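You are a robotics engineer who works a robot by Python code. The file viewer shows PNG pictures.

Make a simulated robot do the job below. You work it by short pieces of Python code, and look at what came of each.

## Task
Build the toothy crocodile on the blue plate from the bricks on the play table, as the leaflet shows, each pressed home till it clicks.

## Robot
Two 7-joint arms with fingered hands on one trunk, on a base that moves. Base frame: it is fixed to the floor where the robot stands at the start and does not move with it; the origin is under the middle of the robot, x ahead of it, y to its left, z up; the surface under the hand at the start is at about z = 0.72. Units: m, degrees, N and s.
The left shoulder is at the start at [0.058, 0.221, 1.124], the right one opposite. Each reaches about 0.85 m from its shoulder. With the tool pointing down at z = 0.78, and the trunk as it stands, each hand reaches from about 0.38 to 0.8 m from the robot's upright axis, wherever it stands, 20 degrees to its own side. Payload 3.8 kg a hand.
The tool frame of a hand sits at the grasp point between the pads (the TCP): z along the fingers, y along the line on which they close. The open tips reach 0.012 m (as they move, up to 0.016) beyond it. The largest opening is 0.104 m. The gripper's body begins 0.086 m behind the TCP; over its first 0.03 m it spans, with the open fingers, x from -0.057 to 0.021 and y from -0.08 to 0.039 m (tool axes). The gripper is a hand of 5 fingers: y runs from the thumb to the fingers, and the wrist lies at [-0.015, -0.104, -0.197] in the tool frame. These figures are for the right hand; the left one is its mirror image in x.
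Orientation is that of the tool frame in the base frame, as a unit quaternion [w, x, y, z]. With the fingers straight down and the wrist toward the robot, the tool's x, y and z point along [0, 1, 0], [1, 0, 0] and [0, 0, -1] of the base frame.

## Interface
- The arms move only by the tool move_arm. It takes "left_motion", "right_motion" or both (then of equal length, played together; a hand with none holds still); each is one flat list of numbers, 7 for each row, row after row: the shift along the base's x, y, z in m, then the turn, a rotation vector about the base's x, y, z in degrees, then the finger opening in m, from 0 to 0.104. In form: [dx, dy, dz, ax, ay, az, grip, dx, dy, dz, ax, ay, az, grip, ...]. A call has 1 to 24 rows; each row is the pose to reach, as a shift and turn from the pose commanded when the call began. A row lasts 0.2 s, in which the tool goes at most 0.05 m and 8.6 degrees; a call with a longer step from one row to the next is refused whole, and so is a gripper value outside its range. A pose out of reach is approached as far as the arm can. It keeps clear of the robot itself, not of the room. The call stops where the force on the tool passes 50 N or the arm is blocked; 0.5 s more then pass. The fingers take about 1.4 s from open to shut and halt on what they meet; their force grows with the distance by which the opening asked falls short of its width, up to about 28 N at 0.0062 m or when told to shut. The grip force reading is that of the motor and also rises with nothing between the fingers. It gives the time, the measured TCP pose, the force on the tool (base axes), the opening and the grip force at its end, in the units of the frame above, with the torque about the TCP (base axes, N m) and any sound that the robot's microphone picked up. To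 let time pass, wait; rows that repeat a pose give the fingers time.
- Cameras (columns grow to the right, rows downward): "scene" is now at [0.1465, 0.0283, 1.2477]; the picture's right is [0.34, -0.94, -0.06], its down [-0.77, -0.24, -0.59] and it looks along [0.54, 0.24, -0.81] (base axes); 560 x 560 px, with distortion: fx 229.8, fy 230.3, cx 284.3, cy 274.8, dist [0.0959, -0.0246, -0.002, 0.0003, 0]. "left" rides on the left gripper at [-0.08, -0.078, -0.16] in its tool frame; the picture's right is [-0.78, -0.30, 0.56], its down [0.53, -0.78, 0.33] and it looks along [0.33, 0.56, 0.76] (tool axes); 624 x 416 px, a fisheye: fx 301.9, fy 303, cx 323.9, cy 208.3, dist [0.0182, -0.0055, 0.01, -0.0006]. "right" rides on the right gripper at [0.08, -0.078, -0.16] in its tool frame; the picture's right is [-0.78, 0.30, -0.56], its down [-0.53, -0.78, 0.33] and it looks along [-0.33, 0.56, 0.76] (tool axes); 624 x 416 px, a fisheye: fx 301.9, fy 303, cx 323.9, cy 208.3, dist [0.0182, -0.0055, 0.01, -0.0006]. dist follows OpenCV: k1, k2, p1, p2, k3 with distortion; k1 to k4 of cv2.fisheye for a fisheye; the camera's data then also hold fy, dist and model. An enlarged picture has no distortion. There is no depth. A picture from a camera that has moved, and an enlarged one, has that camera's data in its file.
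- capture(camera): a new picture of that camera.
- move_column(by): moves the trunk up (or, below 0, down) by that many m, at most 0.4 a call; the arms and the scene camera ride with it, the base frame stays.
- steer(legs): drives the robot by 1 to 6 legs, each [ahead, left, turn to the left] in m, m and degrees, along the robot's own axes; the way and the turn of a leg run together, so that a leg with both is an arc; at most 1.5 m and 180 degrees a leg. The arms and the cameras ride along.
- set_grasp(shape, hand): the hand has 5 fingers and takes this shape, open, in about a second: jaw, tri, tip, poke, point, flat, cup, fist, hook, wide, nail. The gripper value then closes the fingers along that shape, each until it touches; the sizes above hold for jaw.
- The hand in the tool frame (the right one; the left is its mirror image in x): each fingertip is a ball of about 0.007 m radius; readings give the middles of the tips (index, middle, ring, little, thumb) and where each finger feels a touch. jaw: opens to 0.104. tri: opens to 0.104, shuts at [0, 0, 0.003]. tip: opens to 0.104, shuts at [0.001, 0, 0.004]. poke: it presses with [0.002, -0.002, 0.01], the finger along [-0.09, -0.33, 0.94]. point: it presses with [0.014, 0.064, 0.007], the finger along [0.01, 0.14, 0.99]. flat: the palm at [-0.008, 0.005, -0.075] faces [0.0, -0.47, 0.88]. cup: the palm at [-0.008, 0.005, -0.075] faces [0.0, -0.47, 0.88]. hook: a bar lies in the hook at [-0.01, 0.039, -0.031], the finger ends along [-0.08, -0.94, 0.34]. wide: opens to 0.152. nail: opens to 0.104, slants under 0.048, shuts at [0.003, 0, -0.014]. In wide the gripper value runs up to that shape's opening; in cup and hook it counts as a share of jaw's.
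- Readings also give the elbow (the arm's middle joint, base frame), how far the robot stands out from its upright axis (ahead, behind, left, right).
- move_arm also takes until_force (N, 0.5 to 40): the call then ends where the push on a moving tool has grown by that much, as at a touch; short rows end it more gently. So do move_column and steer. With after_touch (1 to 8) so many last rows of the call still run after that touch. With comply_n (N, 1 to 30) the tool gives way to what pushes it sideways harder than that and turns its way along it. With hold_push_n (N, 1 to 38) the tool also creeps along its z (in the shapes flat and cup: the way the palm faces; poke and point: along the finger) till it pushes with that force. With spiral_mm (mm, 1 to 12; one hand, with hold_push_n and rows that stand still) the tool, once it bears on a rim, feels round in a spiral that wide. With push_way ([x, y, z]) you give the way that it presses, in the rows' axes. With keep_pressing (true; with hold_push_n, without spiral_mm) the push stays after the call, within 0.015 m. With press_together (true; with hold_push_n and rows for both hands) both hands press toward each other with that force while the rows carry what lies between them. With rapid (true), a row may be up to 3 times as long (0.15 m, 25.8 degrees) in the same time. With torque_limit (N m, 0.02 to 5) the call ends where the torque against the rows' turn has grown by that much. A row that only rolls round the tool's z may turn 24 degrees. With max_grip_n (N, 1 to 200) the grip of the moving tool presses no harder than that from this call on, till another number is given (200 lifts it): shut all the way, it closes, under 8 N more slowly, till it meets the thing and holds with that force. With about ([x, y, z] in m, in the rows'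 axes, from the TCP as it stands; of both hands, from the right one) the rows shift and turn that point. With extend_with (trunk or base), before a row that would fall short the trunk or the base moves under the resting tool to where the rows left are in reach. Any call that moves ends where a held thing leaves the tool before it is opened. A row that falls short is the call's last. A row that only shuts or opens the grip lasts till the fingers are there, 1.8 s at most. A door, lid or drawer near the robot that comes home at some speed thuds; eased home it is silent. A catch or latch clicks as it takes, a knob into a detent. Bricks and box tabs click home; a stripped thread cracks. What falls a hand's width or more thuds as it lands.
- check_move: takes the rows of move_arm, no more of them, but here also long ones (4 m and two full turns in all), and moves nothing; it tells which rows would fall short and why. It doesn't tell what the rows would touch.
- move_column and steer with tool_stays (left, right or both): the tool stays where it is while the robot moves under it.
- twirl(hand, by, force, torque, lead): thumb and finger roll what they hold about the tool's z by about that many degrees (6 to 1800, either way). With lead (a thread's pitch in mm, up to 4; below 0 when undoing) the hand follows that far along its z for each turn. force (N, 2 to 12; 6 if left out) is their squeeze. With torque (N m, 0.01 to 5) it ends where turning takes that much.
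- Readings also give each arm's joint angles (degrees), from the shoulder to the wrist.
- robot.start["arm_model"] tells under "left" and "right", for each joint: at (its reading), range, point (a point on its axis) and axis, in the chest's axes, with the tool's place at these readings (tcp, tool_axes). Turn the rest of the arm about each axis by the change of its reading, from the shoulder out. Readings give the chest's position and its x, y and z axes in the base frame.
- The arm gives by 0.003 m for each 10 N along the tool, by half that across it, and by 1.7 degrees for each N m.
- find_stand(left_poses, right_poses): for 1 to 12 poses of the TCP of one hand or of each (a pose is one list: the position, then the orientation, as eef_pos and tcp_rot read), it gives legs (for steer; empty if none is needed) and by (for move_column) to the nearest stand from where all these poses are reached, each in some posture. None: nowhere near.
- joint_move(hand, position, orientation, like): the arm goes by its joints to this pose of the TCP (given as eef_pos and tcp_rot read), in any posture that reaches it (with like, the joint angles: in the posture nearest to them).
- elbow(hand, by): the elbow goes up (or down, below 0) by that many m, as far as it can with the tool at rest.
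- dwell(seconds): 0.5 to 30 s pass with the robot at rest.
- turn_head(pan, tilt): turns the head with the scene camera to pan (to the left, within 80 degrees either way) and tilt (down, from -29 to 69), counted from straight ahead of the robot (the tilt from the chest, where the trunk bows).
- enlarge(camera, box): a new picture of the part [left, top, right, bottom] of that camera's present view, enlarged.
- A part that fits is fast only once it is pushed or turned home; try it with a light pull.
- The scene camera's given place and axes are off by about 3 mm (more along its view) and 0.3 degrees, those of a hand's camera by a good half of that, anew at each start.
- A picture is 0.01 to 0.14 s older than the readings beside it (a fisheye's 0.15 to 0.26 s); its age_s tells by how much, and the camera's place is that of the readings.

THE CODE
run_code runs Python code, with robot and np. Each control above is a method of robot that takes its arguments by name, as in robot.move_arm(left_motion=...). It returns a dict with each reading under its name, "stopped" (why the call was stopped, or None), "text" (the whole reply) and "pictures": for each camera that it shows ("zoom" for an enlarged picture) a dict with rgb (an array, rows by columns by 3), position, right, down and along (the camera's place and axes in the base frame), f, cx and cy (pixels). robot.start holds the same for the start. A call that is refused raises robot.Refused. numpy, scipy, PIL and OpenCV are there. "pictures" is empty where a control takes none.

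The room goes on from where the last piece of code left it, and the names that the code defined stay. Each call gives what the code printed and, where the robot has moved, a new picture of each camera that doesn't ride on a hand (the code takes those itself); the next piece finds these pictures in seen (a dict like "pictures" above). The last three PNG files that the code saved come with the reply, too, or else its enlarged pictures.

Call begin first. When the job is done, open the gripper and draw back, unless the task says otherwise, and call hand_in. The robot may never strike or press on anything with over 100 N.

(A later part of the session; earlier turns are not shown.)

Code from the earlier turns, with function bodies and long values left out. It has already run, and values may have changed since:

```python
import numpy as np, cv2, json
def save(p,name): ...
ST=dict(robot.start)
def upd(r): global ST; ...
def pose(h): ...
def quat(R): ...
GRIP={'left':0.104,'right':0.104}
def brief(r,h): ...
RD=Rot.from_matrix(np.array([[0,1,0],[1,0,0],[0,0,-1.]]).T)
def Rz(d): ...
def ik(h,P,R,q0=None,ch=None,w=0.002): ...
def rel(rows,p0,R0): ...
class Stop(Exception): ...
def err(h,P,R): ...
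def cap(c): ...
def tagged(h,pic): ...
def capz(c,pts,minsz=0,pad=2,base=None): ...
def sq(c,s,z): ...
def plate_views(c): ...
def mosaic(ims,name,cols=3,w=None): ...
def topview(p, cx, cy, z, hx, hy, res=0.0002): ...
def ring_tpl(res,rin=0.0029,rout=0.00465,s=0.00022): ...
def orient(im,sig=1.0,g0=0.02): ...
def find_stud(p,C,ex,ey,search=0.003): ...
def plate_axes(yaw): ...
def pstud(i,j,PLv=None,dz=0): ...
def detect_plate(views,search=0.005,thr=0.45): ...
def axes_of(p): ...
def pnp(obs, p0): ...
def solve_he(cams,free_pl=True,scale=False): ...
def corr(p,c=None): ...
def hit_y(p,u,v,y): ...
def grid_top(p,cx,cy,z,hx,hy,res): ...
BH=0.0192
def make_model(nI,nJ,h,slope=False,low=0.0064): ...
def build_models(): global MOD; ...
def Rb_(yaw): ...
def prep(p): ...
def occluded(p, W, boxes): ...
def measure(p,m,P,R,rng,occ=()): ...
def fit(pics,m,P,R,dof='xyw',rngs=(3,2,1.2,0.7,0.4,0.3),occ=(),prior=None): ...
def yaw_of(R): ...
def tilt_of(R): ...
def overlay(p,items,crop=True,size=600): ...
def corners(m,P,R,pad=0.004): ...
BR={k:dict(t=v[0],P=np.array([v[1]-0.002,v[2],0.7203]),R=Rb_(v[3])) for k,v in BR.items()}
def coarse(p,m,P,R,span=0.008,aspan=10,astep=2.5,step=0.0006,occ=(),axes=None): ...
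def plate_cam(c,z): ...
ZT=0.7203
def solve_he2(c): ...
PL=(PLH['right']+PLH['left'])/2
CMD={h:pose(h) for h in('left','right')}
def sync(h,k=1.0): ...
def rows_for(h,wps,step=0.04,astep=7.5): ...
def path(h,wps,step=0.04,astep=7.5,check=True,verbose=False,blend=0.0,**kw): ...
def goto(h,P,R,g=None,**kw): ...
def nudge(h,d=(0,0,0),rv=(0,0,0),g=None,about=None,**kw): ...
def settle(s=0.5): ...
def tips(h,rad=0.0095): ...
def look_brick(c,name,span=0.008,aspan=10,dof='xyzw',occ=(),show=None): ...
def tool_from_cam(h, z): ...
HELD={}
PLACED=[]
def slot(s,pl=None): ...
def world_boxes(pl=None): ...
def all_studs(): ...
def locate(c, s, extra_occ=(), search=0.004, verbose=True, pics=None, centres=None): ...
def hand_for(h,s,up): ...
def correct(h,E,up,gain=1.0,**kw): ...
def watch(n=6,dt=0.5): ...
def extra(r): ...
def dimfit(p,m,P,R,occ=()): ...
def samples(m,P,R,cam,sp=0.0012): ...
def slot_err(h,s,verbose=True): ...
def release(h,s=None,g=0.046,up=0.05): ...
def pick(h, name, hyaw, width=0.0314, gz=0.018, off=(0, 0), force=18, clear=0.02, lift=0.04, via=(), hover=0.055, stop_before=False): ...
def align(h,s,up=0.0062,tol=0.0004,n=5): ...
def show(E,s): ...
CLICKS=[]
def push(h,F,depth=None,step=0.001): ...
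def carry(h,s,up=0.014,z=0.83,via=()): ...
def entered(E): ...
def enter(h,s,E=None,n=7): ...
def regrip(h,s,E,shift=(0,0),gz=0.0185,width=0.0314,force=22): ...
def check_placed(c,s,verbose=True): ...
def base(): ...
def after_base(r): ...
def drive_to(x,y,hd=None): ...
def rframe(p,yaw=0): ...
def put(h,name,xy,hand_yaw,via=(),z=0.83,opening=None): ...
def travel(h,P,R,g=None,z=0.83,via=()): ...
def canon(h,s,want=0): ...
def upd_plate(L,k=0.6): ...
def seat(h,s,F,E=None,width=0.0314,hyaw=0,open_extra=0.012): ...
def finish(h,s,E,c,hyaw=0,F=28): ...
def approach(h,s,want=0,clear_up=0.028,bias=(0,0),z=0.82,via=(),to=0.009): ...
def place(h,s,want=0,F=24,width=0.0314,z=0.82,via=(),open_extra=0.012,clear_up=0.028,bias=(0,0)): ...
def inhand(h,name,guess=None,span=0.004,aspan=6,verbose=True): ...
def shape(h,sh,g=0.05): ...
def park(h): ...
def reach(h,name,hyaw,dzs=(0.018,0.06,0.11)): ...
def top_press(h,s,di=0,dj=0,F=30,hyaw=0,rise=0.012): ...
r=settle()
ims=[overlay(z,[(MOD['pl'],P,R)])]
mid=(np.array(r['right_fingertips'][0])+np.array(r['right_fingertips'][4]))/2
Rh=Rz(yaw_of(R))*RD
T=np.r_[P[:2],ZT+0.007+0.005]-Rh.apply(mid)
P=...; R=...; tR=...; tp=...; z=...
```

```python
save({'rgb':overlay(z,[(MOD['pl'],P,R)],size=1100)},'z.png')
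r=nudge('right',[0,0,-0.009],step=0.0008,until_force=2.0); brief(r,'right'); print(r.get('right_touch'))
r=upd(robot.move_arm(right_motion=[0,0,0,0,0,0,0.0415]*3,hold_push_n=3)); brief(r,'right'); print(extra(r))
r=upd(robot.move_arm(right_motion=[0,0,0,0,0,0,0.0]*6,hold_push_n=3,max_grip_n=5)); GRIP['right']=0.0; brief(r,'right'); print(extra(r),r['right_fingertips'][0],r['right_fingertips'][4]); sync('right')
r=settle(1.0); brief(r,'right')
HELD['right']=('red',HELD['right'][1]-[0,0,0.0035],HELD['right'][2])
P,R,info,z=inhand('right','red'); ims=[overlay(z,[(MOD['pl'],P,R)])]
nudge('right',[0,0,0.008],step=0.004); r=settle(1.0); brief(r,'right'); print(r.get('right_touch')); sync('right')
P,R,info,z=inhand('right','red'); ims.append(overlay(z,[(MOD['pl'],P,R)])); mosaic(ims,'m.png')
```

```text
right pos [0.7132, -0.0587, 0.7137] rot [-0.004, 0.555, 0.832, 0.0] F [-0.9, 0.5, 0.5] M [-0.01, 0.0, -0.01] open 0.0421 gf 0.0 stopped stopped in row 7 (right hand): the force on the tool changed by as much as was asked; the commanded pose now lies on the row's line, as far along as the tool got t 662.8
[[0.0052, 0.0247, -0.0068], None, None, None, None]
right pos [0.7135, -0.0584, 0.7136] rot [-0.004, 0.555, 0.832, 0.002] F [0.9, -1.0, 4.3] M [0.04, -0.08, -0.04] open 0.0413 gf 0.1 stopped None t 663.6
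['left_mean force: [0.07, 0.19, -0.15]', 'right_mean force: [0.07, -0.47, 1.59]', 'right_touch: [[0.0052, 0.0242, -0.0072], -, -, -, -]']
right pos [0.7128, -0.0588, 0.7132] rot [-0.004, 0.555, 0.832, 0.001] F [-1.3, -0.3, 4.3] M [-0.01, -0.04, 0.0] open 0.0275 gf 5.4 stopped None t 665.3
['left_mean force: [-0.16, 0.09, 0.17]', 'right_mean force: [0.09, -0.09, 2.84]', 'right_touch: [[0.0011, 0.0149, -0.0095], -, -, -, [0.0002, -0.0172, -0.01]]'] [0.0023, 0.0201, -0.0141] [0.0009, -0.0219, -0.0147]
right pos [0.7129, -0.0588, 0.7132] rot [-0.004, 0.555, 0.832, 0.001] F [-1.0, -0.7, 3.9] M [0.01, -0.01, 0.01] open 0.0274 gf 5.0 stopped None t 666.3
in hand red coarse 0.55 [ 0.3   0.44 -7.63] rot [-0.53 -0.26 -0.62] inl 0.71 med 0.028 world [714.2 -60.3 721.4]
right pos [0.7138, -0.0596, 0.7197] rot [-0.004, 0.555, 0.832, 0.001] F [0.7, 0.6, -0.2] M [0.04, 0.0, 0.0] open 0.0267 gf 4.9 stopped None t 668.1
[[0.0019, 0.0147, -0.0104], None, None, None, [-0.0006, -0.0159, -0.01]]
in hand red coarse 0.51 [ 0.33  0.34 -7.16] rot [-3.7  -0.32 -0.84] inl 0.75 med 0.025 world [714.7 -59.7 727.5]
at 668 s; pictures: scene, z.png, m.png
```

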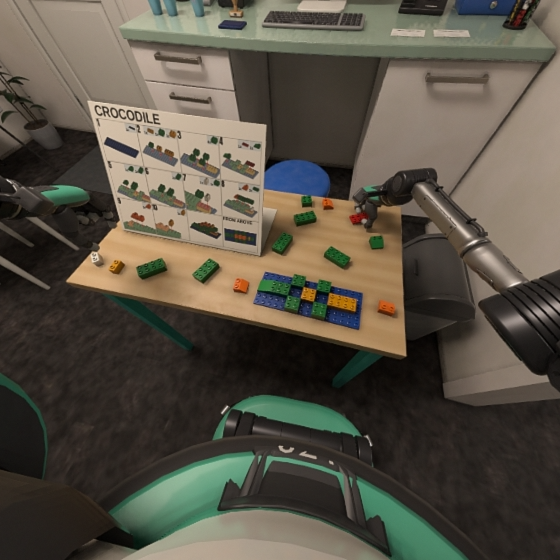

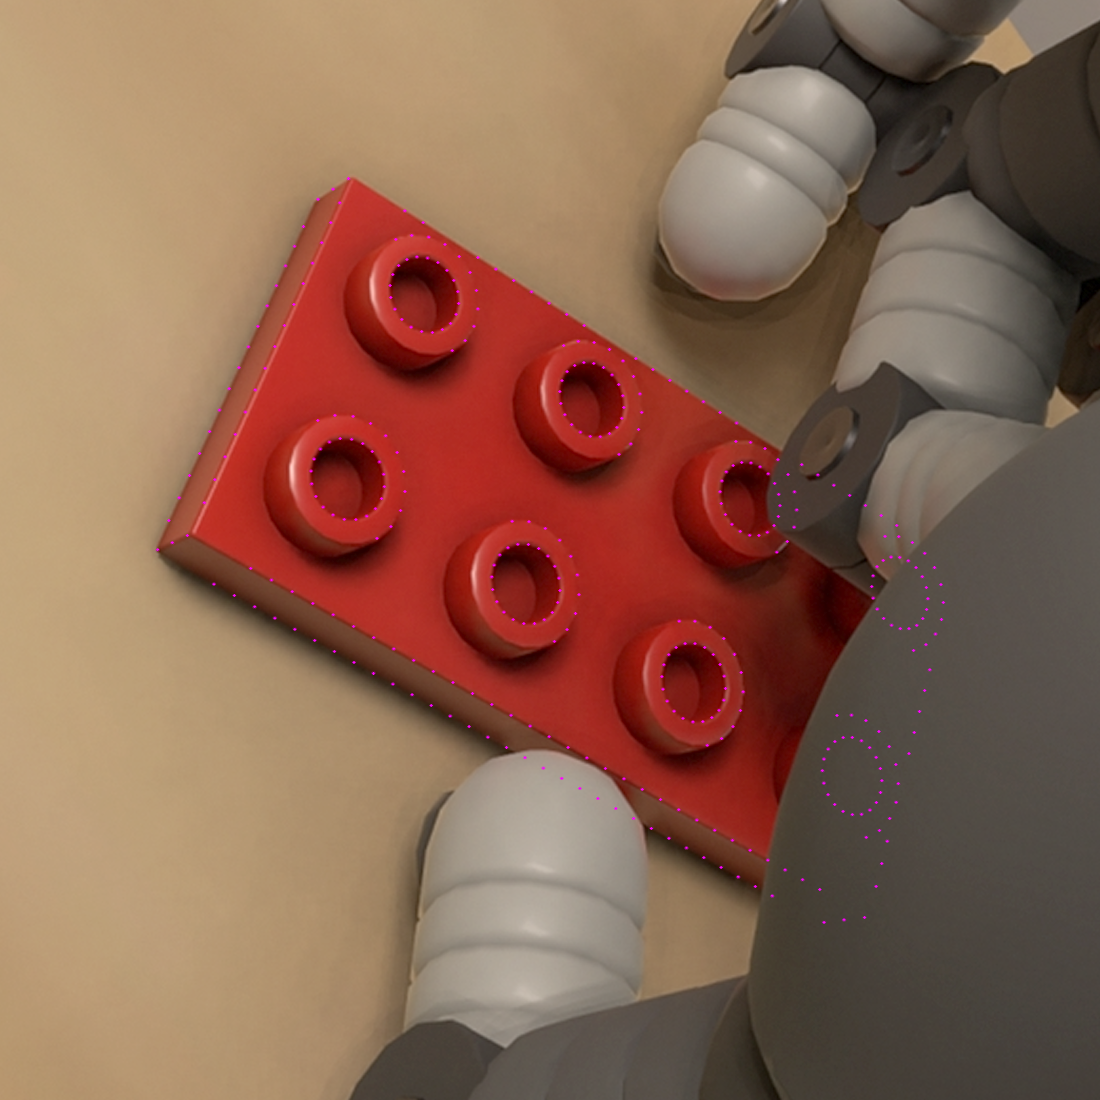

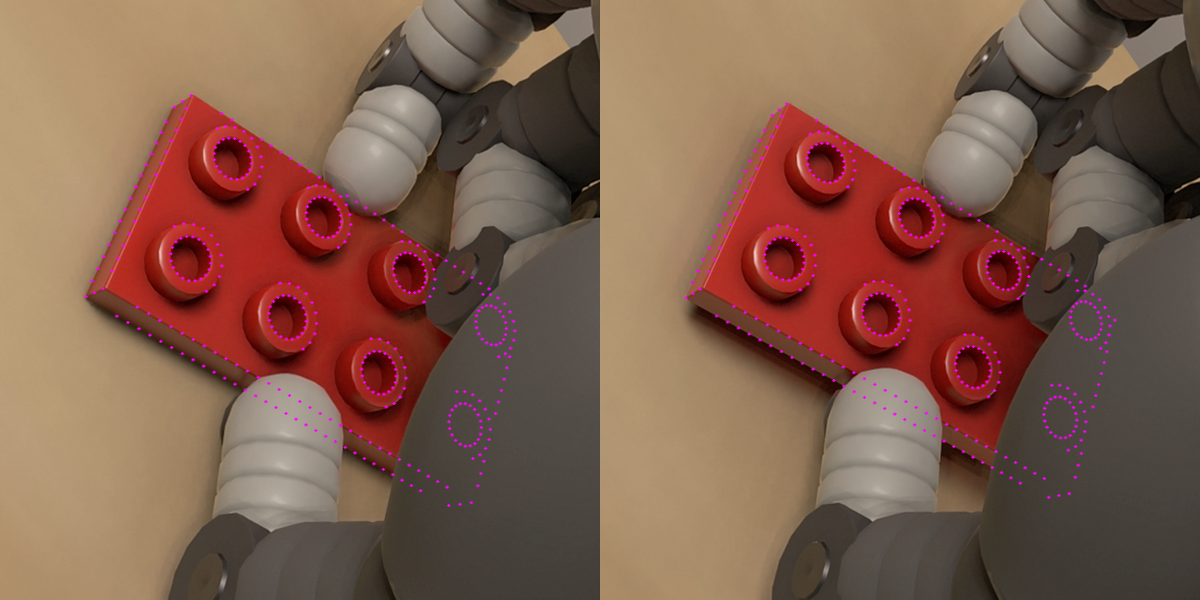

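```python
nudge('right',max_grip_n=8); settle(2.0); inhand('right','red')
nudge('right',[0,0,0.02],step=0.008); settle(2.0); P,R,info,z=inhand('right','red'); print(ST.get('right_touch'))
s=('red',12.5,2.5,BH,0)
canon('right',s); Ph,Rh=hand_for('right',s,0.02); c,C=CMD['right']; print(Ph)
path('right',[(np.r_[c[:2],0.765],C),(np.r_[Ph[:2],0.765],Rh)],step=0.015,astep=4,blend=0.3); goto('right',Ph,Rh); settle()
E=slot_err('right',s); show(E,s)
```

```text
in hand red coarse 0.53 [ 0.27  0.13 -6.43] rot [-4.8   0.38 -0.97] inl 0.75 med 0.026 world [714.5 -59.9 726.7]
in hand red coarse 0.55 [ 0.18  0.16 -6.32] rot [-5.58  0.44 -1.02] inl 0.74 med 0.024 world [714.3 -58.7 746.1]
[[-0.0004, 0.0151, -0.0091], None, None, None, [0.0001, -0.0173, -0.008]]
[ 0.41178807 -0.01061189  0.7596871 ]
in hand red coarse 0.52 [ 0.44  0.07 -6.02] rot [-8.95 -0.78  0.53] inl 0.74 med 0.039 world [411.6 -10.  765.6]
plate by right [420.8  67.7 731.9] yaw -5.65 tilt [0.13 0.08] n 37 / 37 med 0.051
  offset from slot I,J,up mm [-1.7  -1.55 18.41] rot [ 1.5  -3.19  1.26] inl 0.74 n 37
at 680 s; pictures: scene, m.png
```

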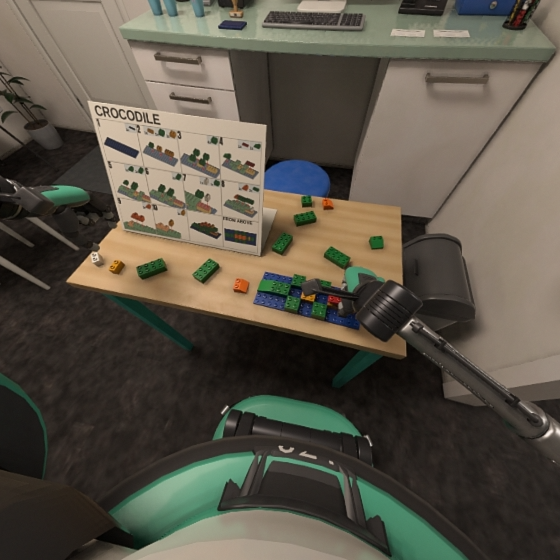

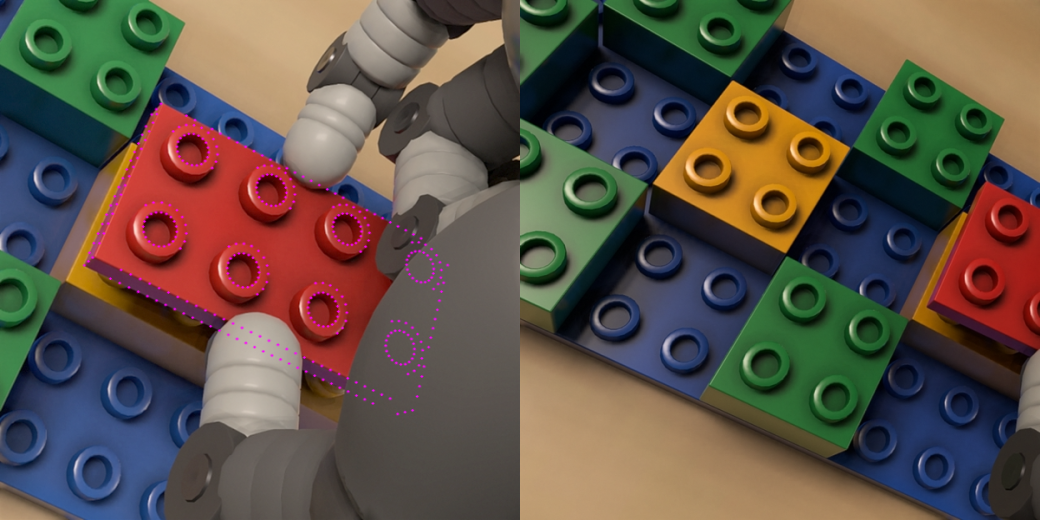

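```python
correct('right',E,0.0085); settle(); E=slot_err('right',s)
Eb=dict(E); Eb['a']=E['a']*[1,0.5,1]; correct('right',Eb,0.0065); settle(); E=slot_err('right',s)
if np.abs(E['e'][:2]).max()>0.0005:
    Eb=dict(E); Eb['a']=E['a']*[0,0,1]; correct('right',Eb,0.006,gain=0.8); settle(); E=slot_err('right',s)
push('right',2.0,0.006,0.0006); E=slot_err('right',s); show(E,s)
```

```text
in hand red coarse 0.54 [ 0.5   0.01 -6.2 ] rot [-9.12 -0.9   0.53] inl 0.75 med 0.036 world [413.2 -13.9 756.4]
plate by right [421.2  66.3 732. ] yaw -5.72 tilt [0.11 0.06] n 39 / 39 med 0.064
  offset from slot I,J,up mm [ 0.62 -0.03  9.19] rot [-0.02 -0.43  0.01] inl 0.75 n 39
in hand red coarse 0.55 [ 0.88 -0.14 -6.06] rot [-9.21 -2.1  -1.06] inl 0.73 med 0.034 world [413.5 -11.6 751.7]
plate by right [421.5  67.1 730.3] yaw -5.79 tilt [0.07 0.03] n 37 / 38 med 0.060
  offset from slot I,J,up mm [-0.95 -0.03  6.2 ] rot [ 1.09 -0.53 -1.63] inl 0.73 n 37
in hand red coarse 0.56 [ 0.9  -0.16 -6.05] rot [-9.2  -2.07 -1.04] inl 0.73 med 0.035 world [413.  -12.3 751.6]
plate by right [420.7  67.1 730.3] yaw -5.66 tilt [0.05 0.12] n 39 / 39 med 0.066
  offset from slot I,J,up mm [-0.17  0.24  6.01] rot [ 1.04 -0.51 -0.6 ] inl 0.73 n 39
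push 2.0 ['stopped in row 9 (right hand): the force on the tool changed'] F [0.3, 0.5, 0.3]
in hand red coarse 0.55 [ 0.84 -0.2  -6.14] rot [-8.42 -2.25 -0.38] inl 0.75 med 0.031 world [412.9 -11.3 749.6]
plate by right [420.7  68.3 730.9] yaw -5.65 tilt [0.09 0.02] n 39 / 39 med 0.058
  offset from slot I,J,up mm [0.02 0.02 3.54] rot [1.25 0.3  0.01] inl 0.75 n 39
at 686 s; pictures: scene, m.png
```

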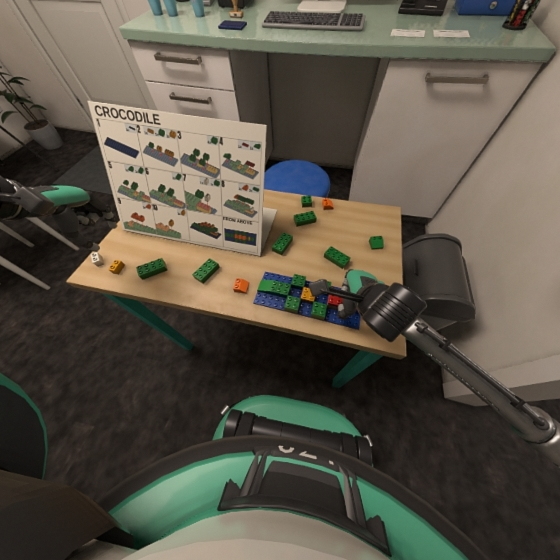

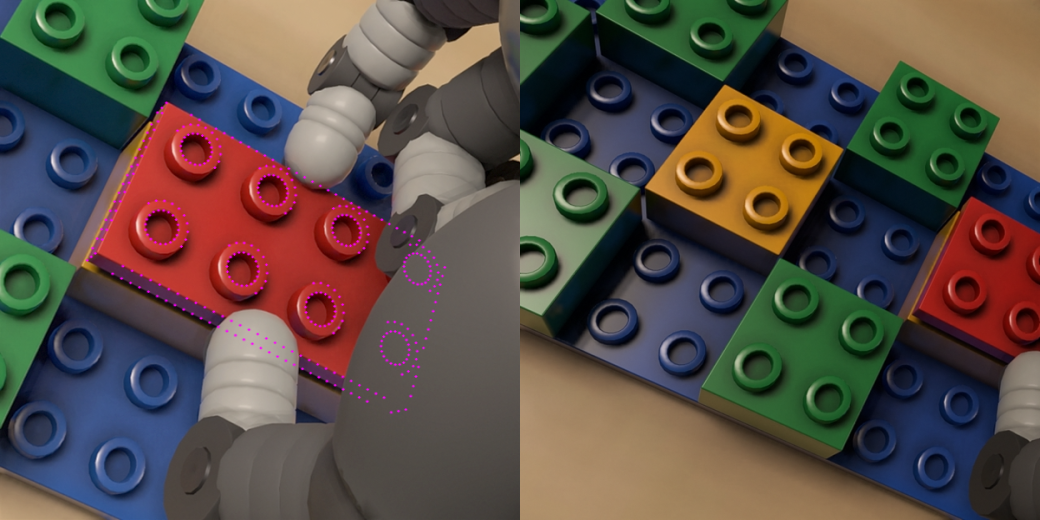

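```python
upd_plate(E['L'])
nudge('right',g=0.042); nudge('right',[0,0,0.012],step=0.005); nudge('right',[0,0,0.05],step=0.02); sync('right')
c,C=CMD['right']; goto('right',c,Rz(PL[3])*RD)
upd(robot.set_grasp(shape='tri',hand='right')); GRIP['right']=0.1; nudge('right',g=0.05); settle()
E=check_placed('right',s); show(E,s)
if np.abs(E['e'][:2]).max()<0.0008:
    c=top_press('right',s,F=30); E=finish('right',s,check_placed('right',s) if False else E,c)
```

```text
placed red I,J,up mm [0.06 0.01 3.64] rot [1.17 0.15 0.03] inl 0.99 n 54 plate [421.7  66.6 732. ] -5.83
touch at [1.4 0.6 1.9] None
push 30 ['heard: click', 'stopped in row 20 (right hand): the force on the tool change'] F [1.2, -0.3, 3.1]
[0.0087, 0.0019, 0.0044] [0.0, -0.0046, 0.0022]
  placed red I,J,up mm [ 0.12  0.22 -0.24] rot [ 0.75 -0.1  -0.01] inl 0.97 n 53 plate [422.6  66.9 731.4] -5.86
CLICKED red 9
at 706 s; pictures: scene, m.png
```

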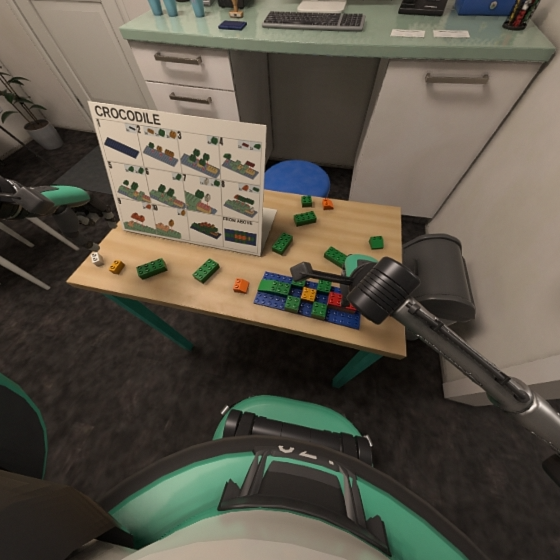

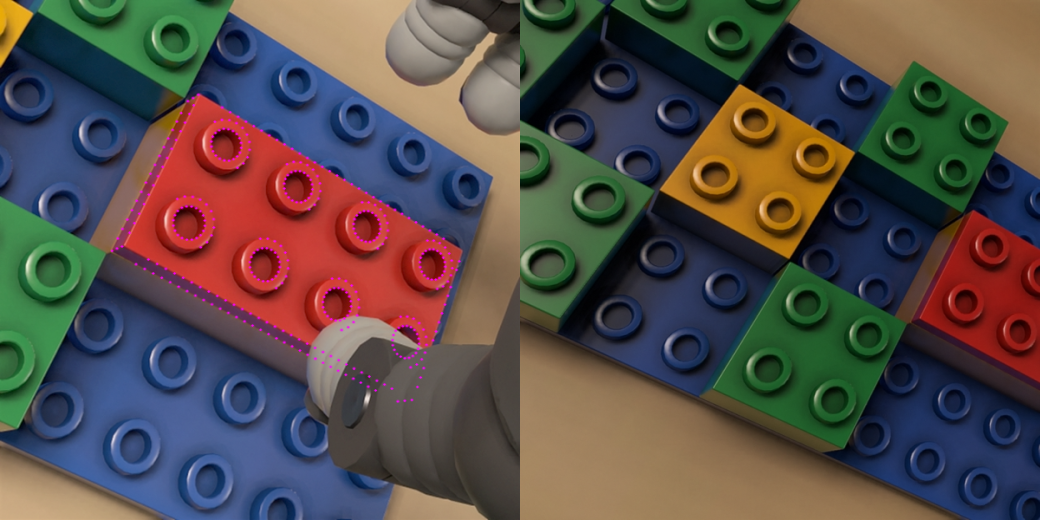

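```python
c,C=CMD['right']; goto('right',[0.45,-0.05,0.84],RD); shape('right','tip')
drive_to(0.065,0.06)
pick('right','gs2',0,force=18,gz=0.018,off=(0.003,0),via=[([0.56,-0.08,0.83],Rz(50)*RD)]); print(ST['right_joint angles'],ST['right_elbow'],ST['stands out'])
s=('gs2',3.5,2.5,BH,0); canon('right',s)
print(robot.find_stand(right_poses=[list(hand_for('right',s,u)[0])+quat(hand_for('right',s,u)[1]) for u in(0,0.03,0.06)])['text'])
```

```text
base [0.0644, 0.0569, 0.1] stopped None chest [0.079, 0.058, 1.1279] L [0.4885, 0.5176, 0.8597] [0.0892, 0.4916, 0.9208] R [0.5062, -0.0505, 0.8407] [0.2411, -0.3184, 0.9033] []
gs2 right coarse 0.73 P [ 620.6 -101.1  721.3] yaw 104.2 tilt [0. 0.] inl 0.98 med 0.035
gs2 right coarse 0.73 P [ 620.3 -100.2  721.5] yaw 104.0 tilt [0. 0.] inl 0.95 med 0.041
  grasp error [ 0.3 -0.1 -0.4] [-0.2  0.3 -0.3] F [-0.4, -0.7, 0.2]
right pos [0.6216, -0.1, 0.7397] rot [0.004, -0.126, 0.992, 0.001] F [0.2, 0.0, -0.3] M [-0.03, 0.0, -0.03] open 0.0258 gf 18.0 stopped None t 721.1
[[-0.0005, 0.0164, 0.0034], None, None, None, [-0.0015, -0.0154, 0.0032]]
in hand gs2 coarse 0.65 [ 2.51  1.62 17.73] rot [0.33 0.19 0.41] inl 0.91 med 0.021 world [621.1 -98.9 761.3]
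[60.7, 28.5, -42.8, 63.6, 85.6, -90.5, -83.7] [0.3447, -0.2841, 0.9722] [0.648, 0.363, 0.522, 0.419]
legs: []
by: 0.0
at 724 s; pictures: scene, m.png
```

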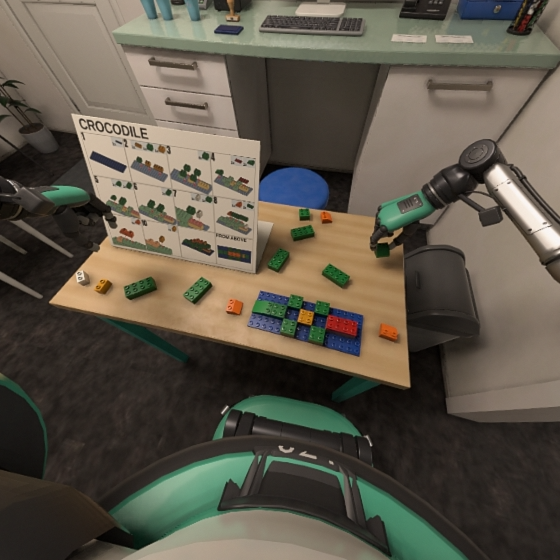

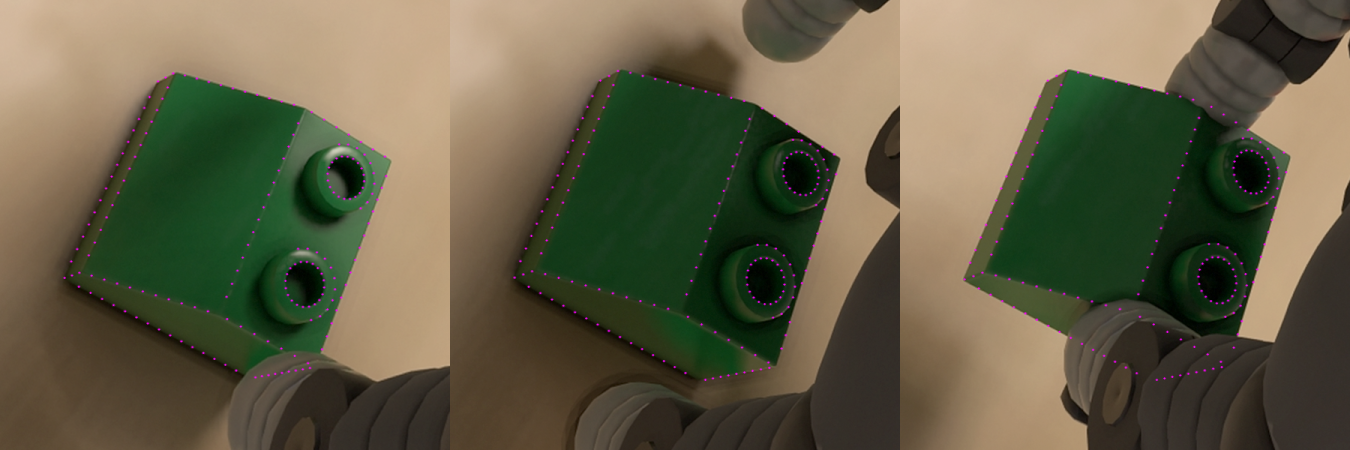

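```python
def finish(h,s,E,c,hyaw=0,F=28,tries=3):
    m=MOD[BR[s[0]]['t']]
    for it in range(tries):
        if c: break
        a=np.radians(E['a']); ha,hb=(m['a'],m['b']) if s[4]%180==0 else (m['b'],m['a'])
        di=-np.sign(a[1])*0.016 if (ha>0.03 and abs(E['a'][1])>0.35) else 0
        dj=np.sign(a[0])*0.016 if (hb>0.03 and abs(E['a'][0])>0.35) else 0
        print('top press',di,dj); c=top_press(h,s,di,dj,F=F+3*it,hyaw=hyaw); sync(h)
        if not c:
            nudge(h,[0,0,0.008],g=0.06); settle(); E=check_placed(h,s)
    nudge(h,[0,0,0.012],step=0.01); nudge(h,[0,0,0.004],g=max(0.065,GRIP[h])); settle(); E=check_placed(h,s); show(E,s); upd_plate(E['L'])
    if c: PLACED.append(s); CLICKS.append(s[0]); print('CLICKED',s[0],len(PLACED))
    else: print('NO CLICK',s[0])
    return E
approach('right',s,0,0.014,(0,0),0.815,[([0.52,-0.03,0.82],Rz(45)*RD)]); E=align('right',s,tol=0.0005); upd_plate(E['L']); E=enter('right',s)
c,E=seat('right',s,24,open_extra=0.01); E=finish('right',s,E,c,tries=0); print(ST['right_joint angles'])
```

```text
offset from slot I,J,up mm [-1.05  2.28 12.7 ] rot [-0.15  0.08  0.51] inl 0.87 n 31
  offset from slot I,J,up mm [ 0.04 -0.2  13.25] rot [-0.39  0.44 -1.76] inl 0.88 n 31
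  offset from slot I,J,up mm [ 0.18  0.07 14.06] rot [-0.21 -0.03 -0.74] inl 0.86 n 30
  offset from slot I,J,up mm [ 0.82 -0.25  8.79] rot [-0.35 -0.39  1.51] inl 0.89 n 29
  offset from slot I,J,up mm [-0.74  0.54  6.98] rot [ 0.24  0.27 -0.09] inl 0.91 n 27
  offset from slot I,J,up mm [ 0.3  -0.32  6.41] rot [-0.2   0.08 -0.1 ] inl 0.92 n 29
push 3.5 ['stopped in row 9 (right hand): the force on the tool changed'] F [0.7, 0.7, 1.1]
  offset from slot I,J,up mm [0.13 0.02 3.13] rot [-0.04  0.01 -0.05] inl 0.92 n 25
off the commanded pose by [ 0.001  -0.0016 -0.0123] [-0.3  0.3  0.2]
push 24 ['heard: click'] F [0.0, -2.3, 20.2]
  offset from slot I,J,up mm [ 0.27  2.45 -4.27] rot [3.74 7.37 1.96] inl 0.64 n 24
off the commanded pose by [ 0.001  -0.0016 -0.0104] [-0.3  0.3  0.2]
off the commanded pose by [ 0.0005 -0.0022 -0.0108] [-0.2  0.4  0.2]
  placed gs2 I,J,up mm [-0.22  0.04  0.24] rot [-0.    1.15  0.32] inl 0.95 n 27 plate [420.3  69.  732. ] -6.36
CLICKED gs2 10
[31.1, 6.6, -68.0, 115.8, -15.0, -107.3, 68.8]
at 749 s; pictures: scene, m.png
```

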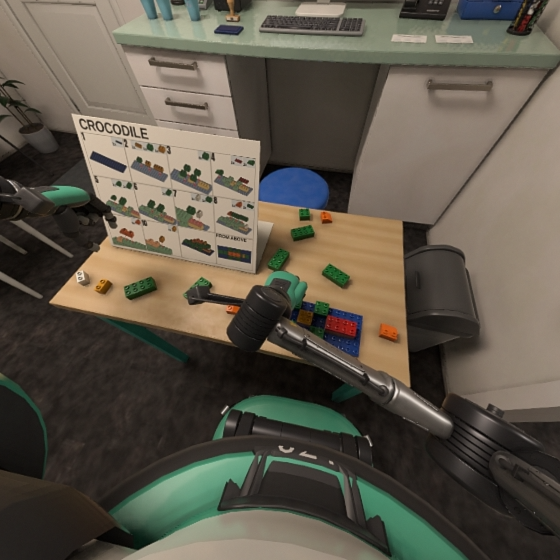

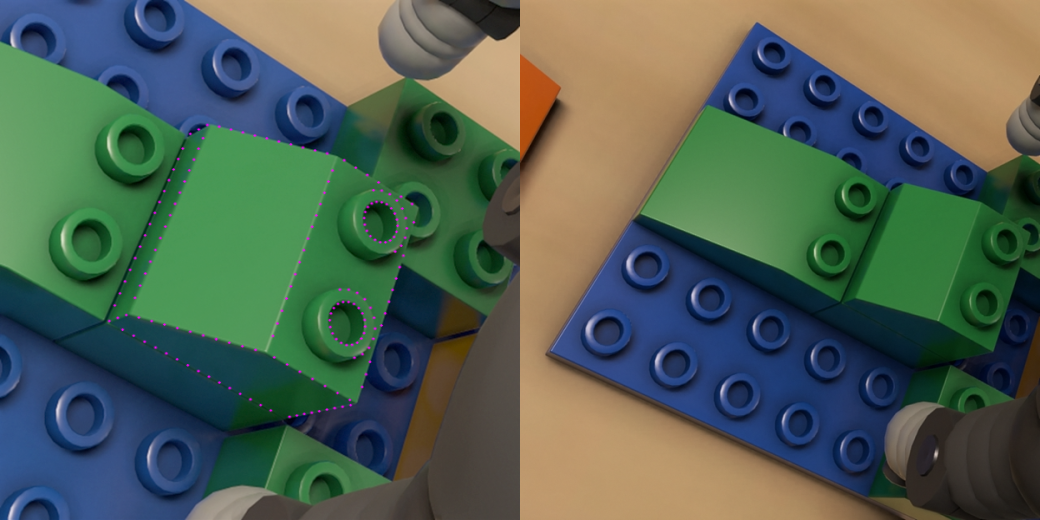

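```python
def push(h,F,depth=None,step=0.001):
    depth=depth or min(0.024,0.008+F*0.0006)
    r=nudge(h,[0,0,-depth],step=step,until_force=F); ex=[l for l in extra(r) if 'touch' not in l and 'mean' not in l]
    if not r['stopped'] and r[h+'_contact_force'][2]>5:
        print('  push ended at',r[h+'_contact_force'],'unloading'); dz=pose(h)[0][2]-CMD[h][0][2]
        r1=nudge(h,[0,0,max(0,dz-0.001)],step=0.003); ex+=[l for l in extra(r1) if 'heard' in l]
    r2=settle(); ex+=[l for l in extra(r2) if 'heard' in l]
    print('push',F,[l[:30] for l in ex],'F',r2[h+'_contact_force']); return any('click' in l for l in ex)
BR['g24b'].update(P=np.array([0.5795,0.160,ZT]),R=Rb_(69.7))
pick('right','g24b',-90,width=0.0634,force=20,gz=0.0185,clear=0.016,via=[([0.52,0.10,0.83],Rz(-15)*RD)]); print(ST['right_joint angles'],ST['right_elbow'])
```

```text
g24b right coarse 0.79 P [578.4 160.  721.6] yaw 69.7 tilt [0. 0.] inl 1.0 med 0.02
g24b right coarse 0.70 P [579.  158.4 720.7] yaw 69.7 tilt [0. 0.] inl 0.95 med 0.031
  grasp error [0.6 0.  0.3] [ 0.1 -0.1 -0.1] F [-0.4, 0.3, 0.1]
right pos [0.5792, 0.1596, 0.7388] rot [-0.001, 0.82, 0.572, -0.001] F [-0.3, -0.5, 0.8] M [-0.02, 0.04, 0.02] open 0.0548 gf 20.6 stopped None t 758.2
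[[-0.0001, 0.0319, 0.004], None, None, None, [-0.0001, -0.0311, 0.0038]]
in hand g24b coarse 0.69 [-0.18  1.49 18.17] rot [-0.51 -0.41 -0.44] inl 0.93 med 0.021 world [578.8 158.9 761.4]
[63.3, -1.5, -74.3, 79.8, 13.7, -98.0, 88.8] [0.3584, -0.1266, 0.9549]
at 761 s; pictures: scene, m.png
```

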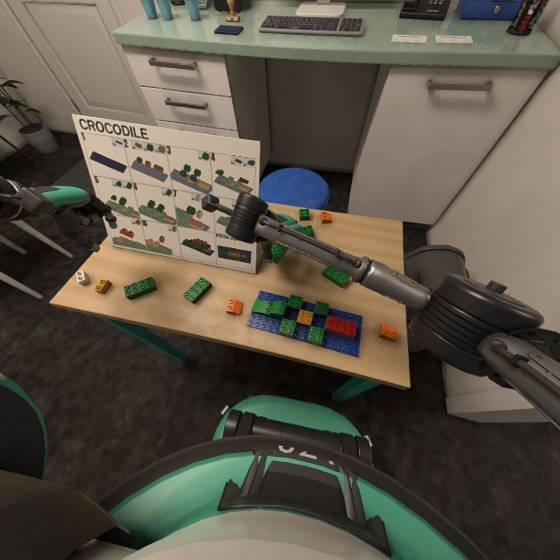

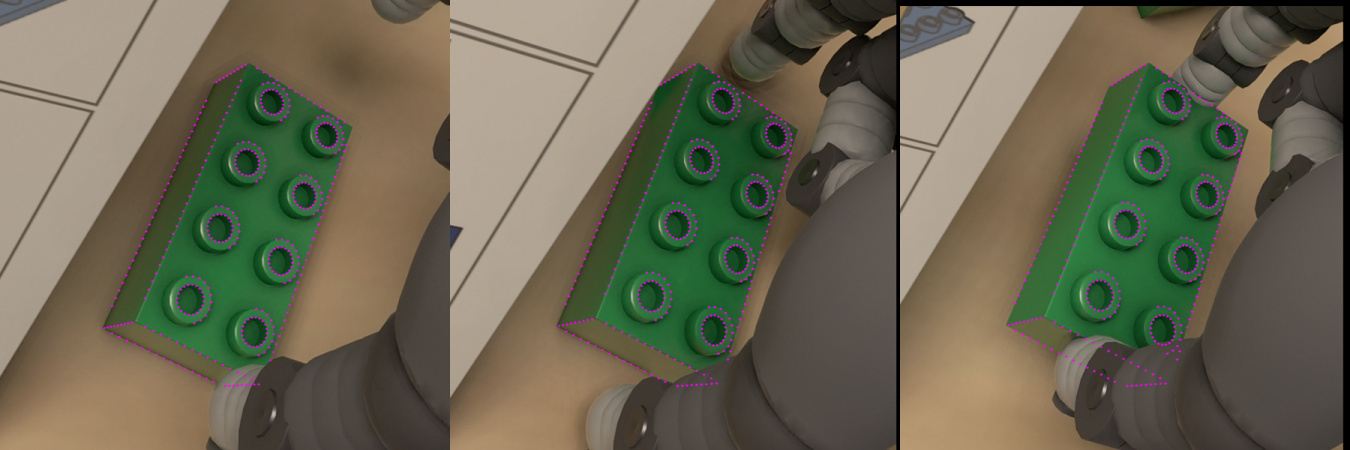

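```python
s=('g24b',7.5,2.5,BH,90)
E=place('right',s,F=24,width=0.0634,z=0.81,via=[([0.53,0.11,0.81],Rz(-12)*RD)],clear_up=0.014,open_extra=0.01); print(ST['right_joint angles'])
```

```text
offset from slot I,J,up mm [ 0.86  1.18 13.43] rot [-0.11  0.12  0.01] inl 0.92 n 31
  offset from slot I,J,up mm [ 0.03  0.04 14.02] rot [-0.09  0.11  0.02] inl 0.93 n 29
  offset from slot I,J,up mm [ 0.74 -0.29  9.37] rot [-0.02 -0.57  0.5 ] inl 0.93 n 29
  offset from slot I,J,up mm [0.3  0.11 6.96] rot [0.31 0.02 0.04] inl 0.94 n 28
push 3.5 ['stopped in row 10 (right hand)'] F [-0.9, -0.7, 1.2]
  offset from slot I,J,up mm [ 0.21 -0.06  3.33] rot [ 0.29 -0.66 -0.16] inl 0.93 n 28
off the commanded pose by [-0.0017  0.0012 -0.0108] [-0.5  0.4  0. ]
  push ended at [-0.8, -1.4, 21.4] unloading
push 24 ['heard: click'] F [1.3, 0.0, 3.5]
  offset from slot I,J,up mm [ 0.23 -0.01  0.13] rot [ 0.22 -0.23 -0.32] inl 0.92 n 29
  placed g24b I,J,up mm [ 0.21 -0.07  0.22] rot [ 0.15 -0.26 -0.36] inl 0.98 n 31 plate [420.7  69.5 732.5] -6.43
CLICKED g24b 11
[54.1, 25.7, -82.7, 127.8, 10.8, -106.2, 91.4]
at 782 s; pictures: scene, m.png
```

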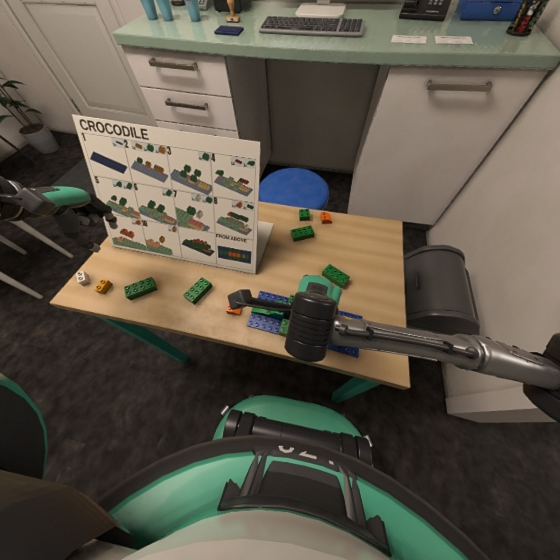

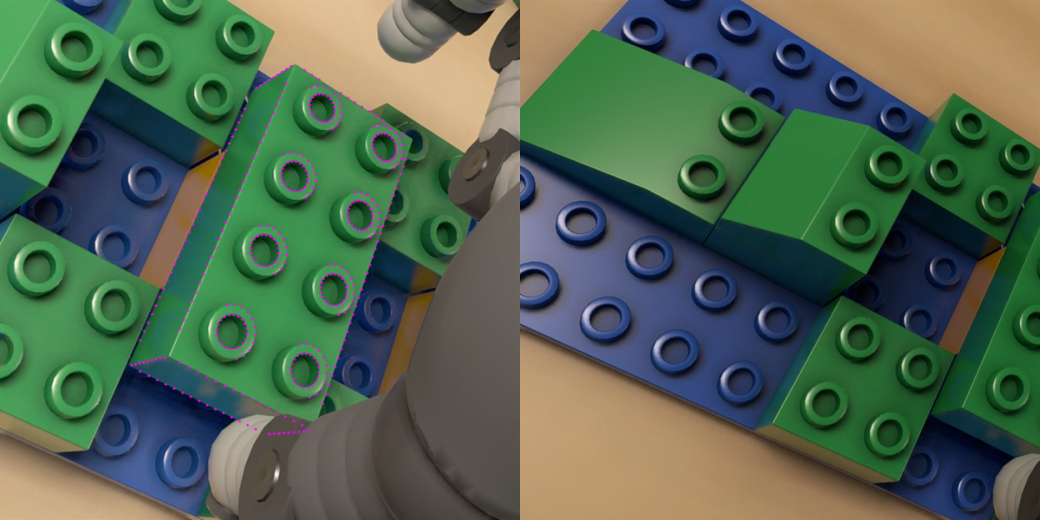

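```python
def slot_in(h,s,want=0,mouth=0.0192,bias=(0,0),z=0.83,via=(),n=10):
    canon(h,s,want); carry(h,s,up=mouth+0.010,z=z,via=via)
    def meas():
        E=slot_err(h,s,False); upd_plate(E['L'],0.4)
        if E['info']['inl']<0.5 or E['L']['n']<8 or np.abs(E['e'][:2]).max()>0.007 or np.abs(E['a']).max()>8: show(E,s); raise Stop('doubtful measurement')
        Eb=dict(E); Eb['e']=E['e']-[bias[0],bias[1],0]; return E,Eb
    E,Eb=meas()
    for it in range(5):
        if np.abs(Eb['e'][:2]).max()<0.0005 and np.abs(E['a']).max()<0.7 and E['e'][2]<mouth+0.0035: break
        correct(h,Eb,mouth+(0.004 if it==0 else 0.0022),gain=1 if it==0 else 0.75); settle(); E,Eb=meas()
    for it in range(n):
        r=nudge(h,[0,0,0.0075-E['e'][2]],step=0.001,until_force=3.0); settle(); E,Eb=meas(); print('   stopped',bool(r['stopped']),ST[h+'_contact_force'])
        if E['e'][2]<0.010: return E
        correct(h,Eb,E['e'][2]+0.0003,gain=0.9)
    show(E,s); raise Stop('does not go in')
pick('right','g24a',90,width=0.0634,force=20,gz=0.0185,clear=0.016)
s=('g24a',9.5,2.5,BH,90)
E=slot_in('right',s,bias=(0.0003,0)); show(E,s)
```

```text
g24a right coarse 0.49 P [551.7   2.3 721.2] yaw -31.4 tilt [0. 0.] inl 0.61 med 0.035
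g24a right coarse 0.75 P [553.9   5.4 720.5] yaw -31.5 tilt [0. 0.] inl 0.96 med 0.024
  grasp error [1.4 2.4 0.6] [-0.4 -0.  -0. ] F [0.1, -0.2, 0.6]
g24a right coarse 0.76 P [553.1   4.6 719.7] yaw -31.5 tilt [0. 0.] inl 0.94 med 0.029
  grasp error [-0.4  0.2 -0.4] [ 0.1 -0.  -0. ] F [-0.1, 0.3, 0.3]
right pos [0.5537, 0.0061, 0.739] rot [0.0, 0.271, 0.962, -0.002] F [-0.1, -0.9, 0.5] M [-0.02, 0.01, -0.02] open 0.0564 gf 19.8 stopped None t 792.7
[[-0.0004, 0.0319, 0.004], None, None, None, [0.0003, -0.0321, 0.003]]
in hand g24a coarse 0.75 [ 0.29  0.16 18.83] rot [-0.27 -0.15 -0.08] inl 0.92 med 0.02 world [554.2   4.6 761.5]
  offset from slot I,J,up mm [-0.84 -0.05 28.41] rot [-0.29  0.19  0.07] inl 0.91 n 38
  offset from slot I,J,up mm [ 0.64 -0.29 23.67] rot [-0.17 -0.27  0.08] inl 0.91 n 38
  offset from slot I,J,up mm [-0.05  0.06 21.33] rot [0.17 0.33 0.08] inl 0.93 n 37
  offset from slot I,J,up mm [-0.05 -0.06  8.44] rot [ 0.13 -0.11  0.15] inl 0.91 n 36
   stopped False [-0.2, -0.4, -0.3]
at 805 s; pictures: scene, m.png
```

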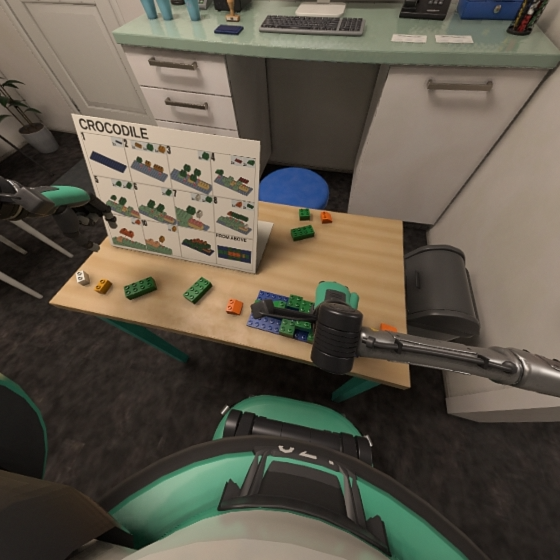

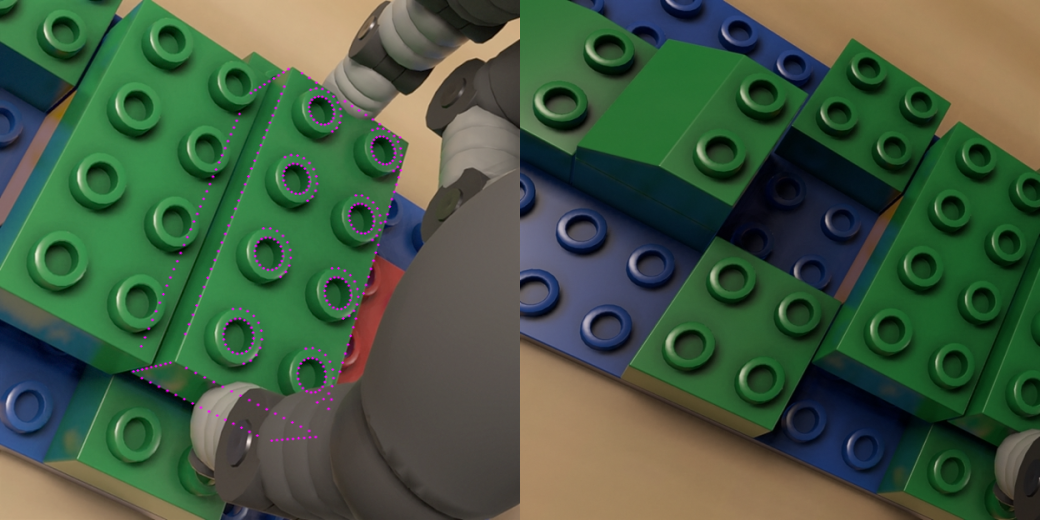

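```python
def enter2(h,s):
    push(h,3.5,0.009,0.0007); return enter(h,s,slot_err(h,s,False))
E=enter2('right',s); c,E=seat('right',s,22,width=0.0634,open_extra=0.01); E=finish('right',s,E,c)
```

```text
push 3.5 ['stopped in row 12 (right hand)'] F [-0.6, -1.2, 0.7]
  offset from slot I,J,up mm [0.05 0.01 3.29] rot [ 0.05 -0.84 -0.08] inl 0.91 n 35
push 22 ['heard: click', 'stopped in row 21 (right hand)'] F [1.3, 0.3, 4.4]
  offset from slot I,J,up mm [0.09 0.04 0.06] rot [-0.25 -0.27  0.01] inl 0.89 n 35
off the commanded pose by [0.0016 0.0029 0.0045] [ 0.1 -0.3 -0. ]
off the commanded pose by [0.0019 0.003  0.0037] [ 0.2 -0.2 -0. ]
  placed g24a I,J,up mm [0.2  0.11 0.08] rot [-0.09 -0.44  0.03] inl 0.97 n 37 plate [419.1  67.5 731.1] -6.11
CLICKED g24a 12
at 819 s; pictures: scene, m.png
```

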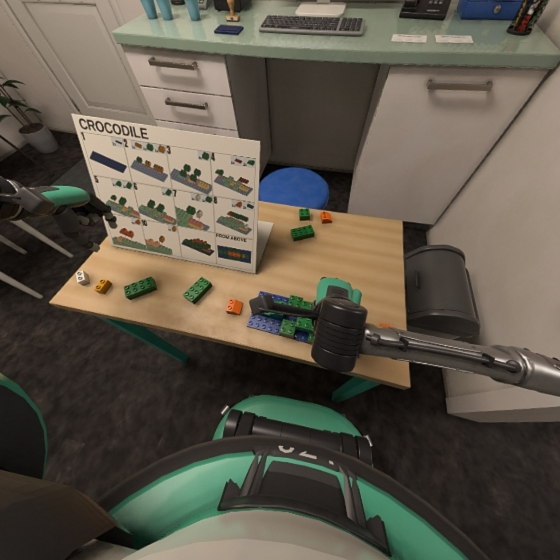

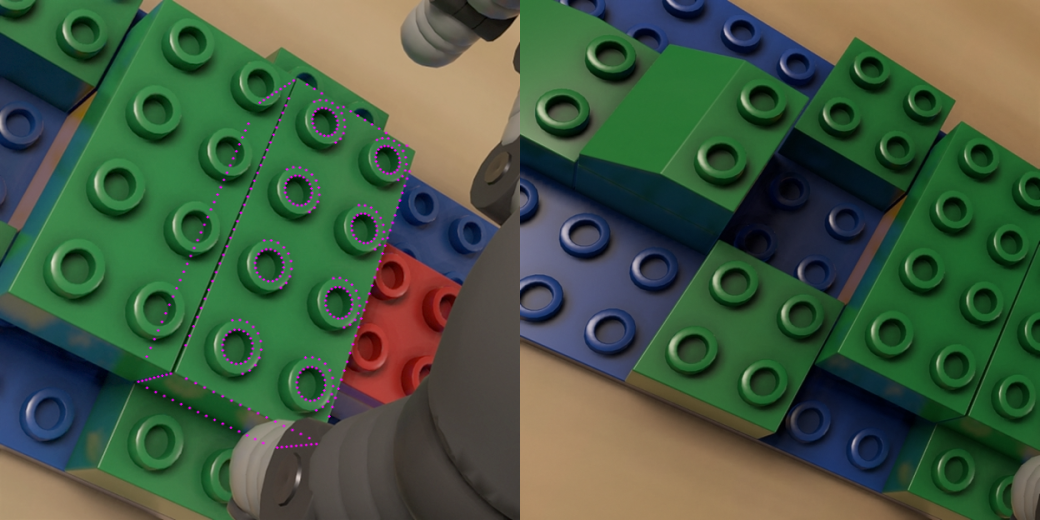

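```python
def park(h):
    P,R=rframe([0.46,-0.28,0.86] if h=='right' else [0.43,0.46,0.86]); travel(h,P,RD,g=0.05,z=max(0.83,min(0.85,CMD[h][0][2]+0.01)))
park('right'); drive_to(-0.01,0.06); print(ST['left_shape'])
BR['g24d'].update(P=np.array([0.4535,0.343,ZT]),R=Rb_(65.6))
pick('left','g24d',-90,width=0.0634,force=20,gz=0.0185,clear=0.016)
s=('g24d',5.5,2.5,BH,90)
E=slot_in('left',s,z=0.82); show(E,s)
```

```text
base [-0.0093, 0.0571, 0.2] stopped None chest [0.0095, 0.0614, 1.1283] L [0.4141, 0.5211, 0.8582] [0.0128, 0.4924, 0.9176] R [0.4528, -0.2187, 0.8591] [0.1019, -0.4482, 1.0935] []
tip
g24d left coarse 0.78 P [452.6 342.  719.3] yaw 65.5 tilt [0. 0.] inl 0.95 med 0.036
g24d left coarse 0.72 P [453.4 343.5 720.5] yaw 65.5 tilt [0. 0.] inl 0.9 med 0.04
  grasp error [ 0.2 -0.5  0.3] [ 0.  -0.4 -0.3] F [-0.2, 0.7, -0.4]
left pos [0.4533, 0.3449, 0.74] rot [-0.001, 0.84, 0.543, -0.003] F [0.1, -0.7, -0.4] M [0.01, 0.0, 0.0] open 0.0551 gf 20.4 stopped None t 831.7
[[0.0002, 0.0319, 0.0045], None, None, None, [0.0006, -0.0324, 0.0032]]
in hand g24d coarse 0.72 [ 0.25  0.44 17.74] rot [ 0.57 -0.21 -0.15] inl 0.92 med 0.028 world [452.3 342.6 761.7]
  offset from slot I,J,up mm [-0.13  1.29 30.  ] rot [ 0.06 -0.27  0.48] inl 0.88 n 26
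  offset from slot I,J,up mm [ 0.36  0.42 22.22] rot [ 0.01 -0.32  0.6 ] inl 0.85 n 27
  offset from slot I,J,up mm [-0.11  0.51  8.02] rot [-0.1   0.03  0.1 ] inl 0.85 n 26
   stopped False [-0.8, -0.2, -0.8]
at 843 s; pictures: scene, m.png
```

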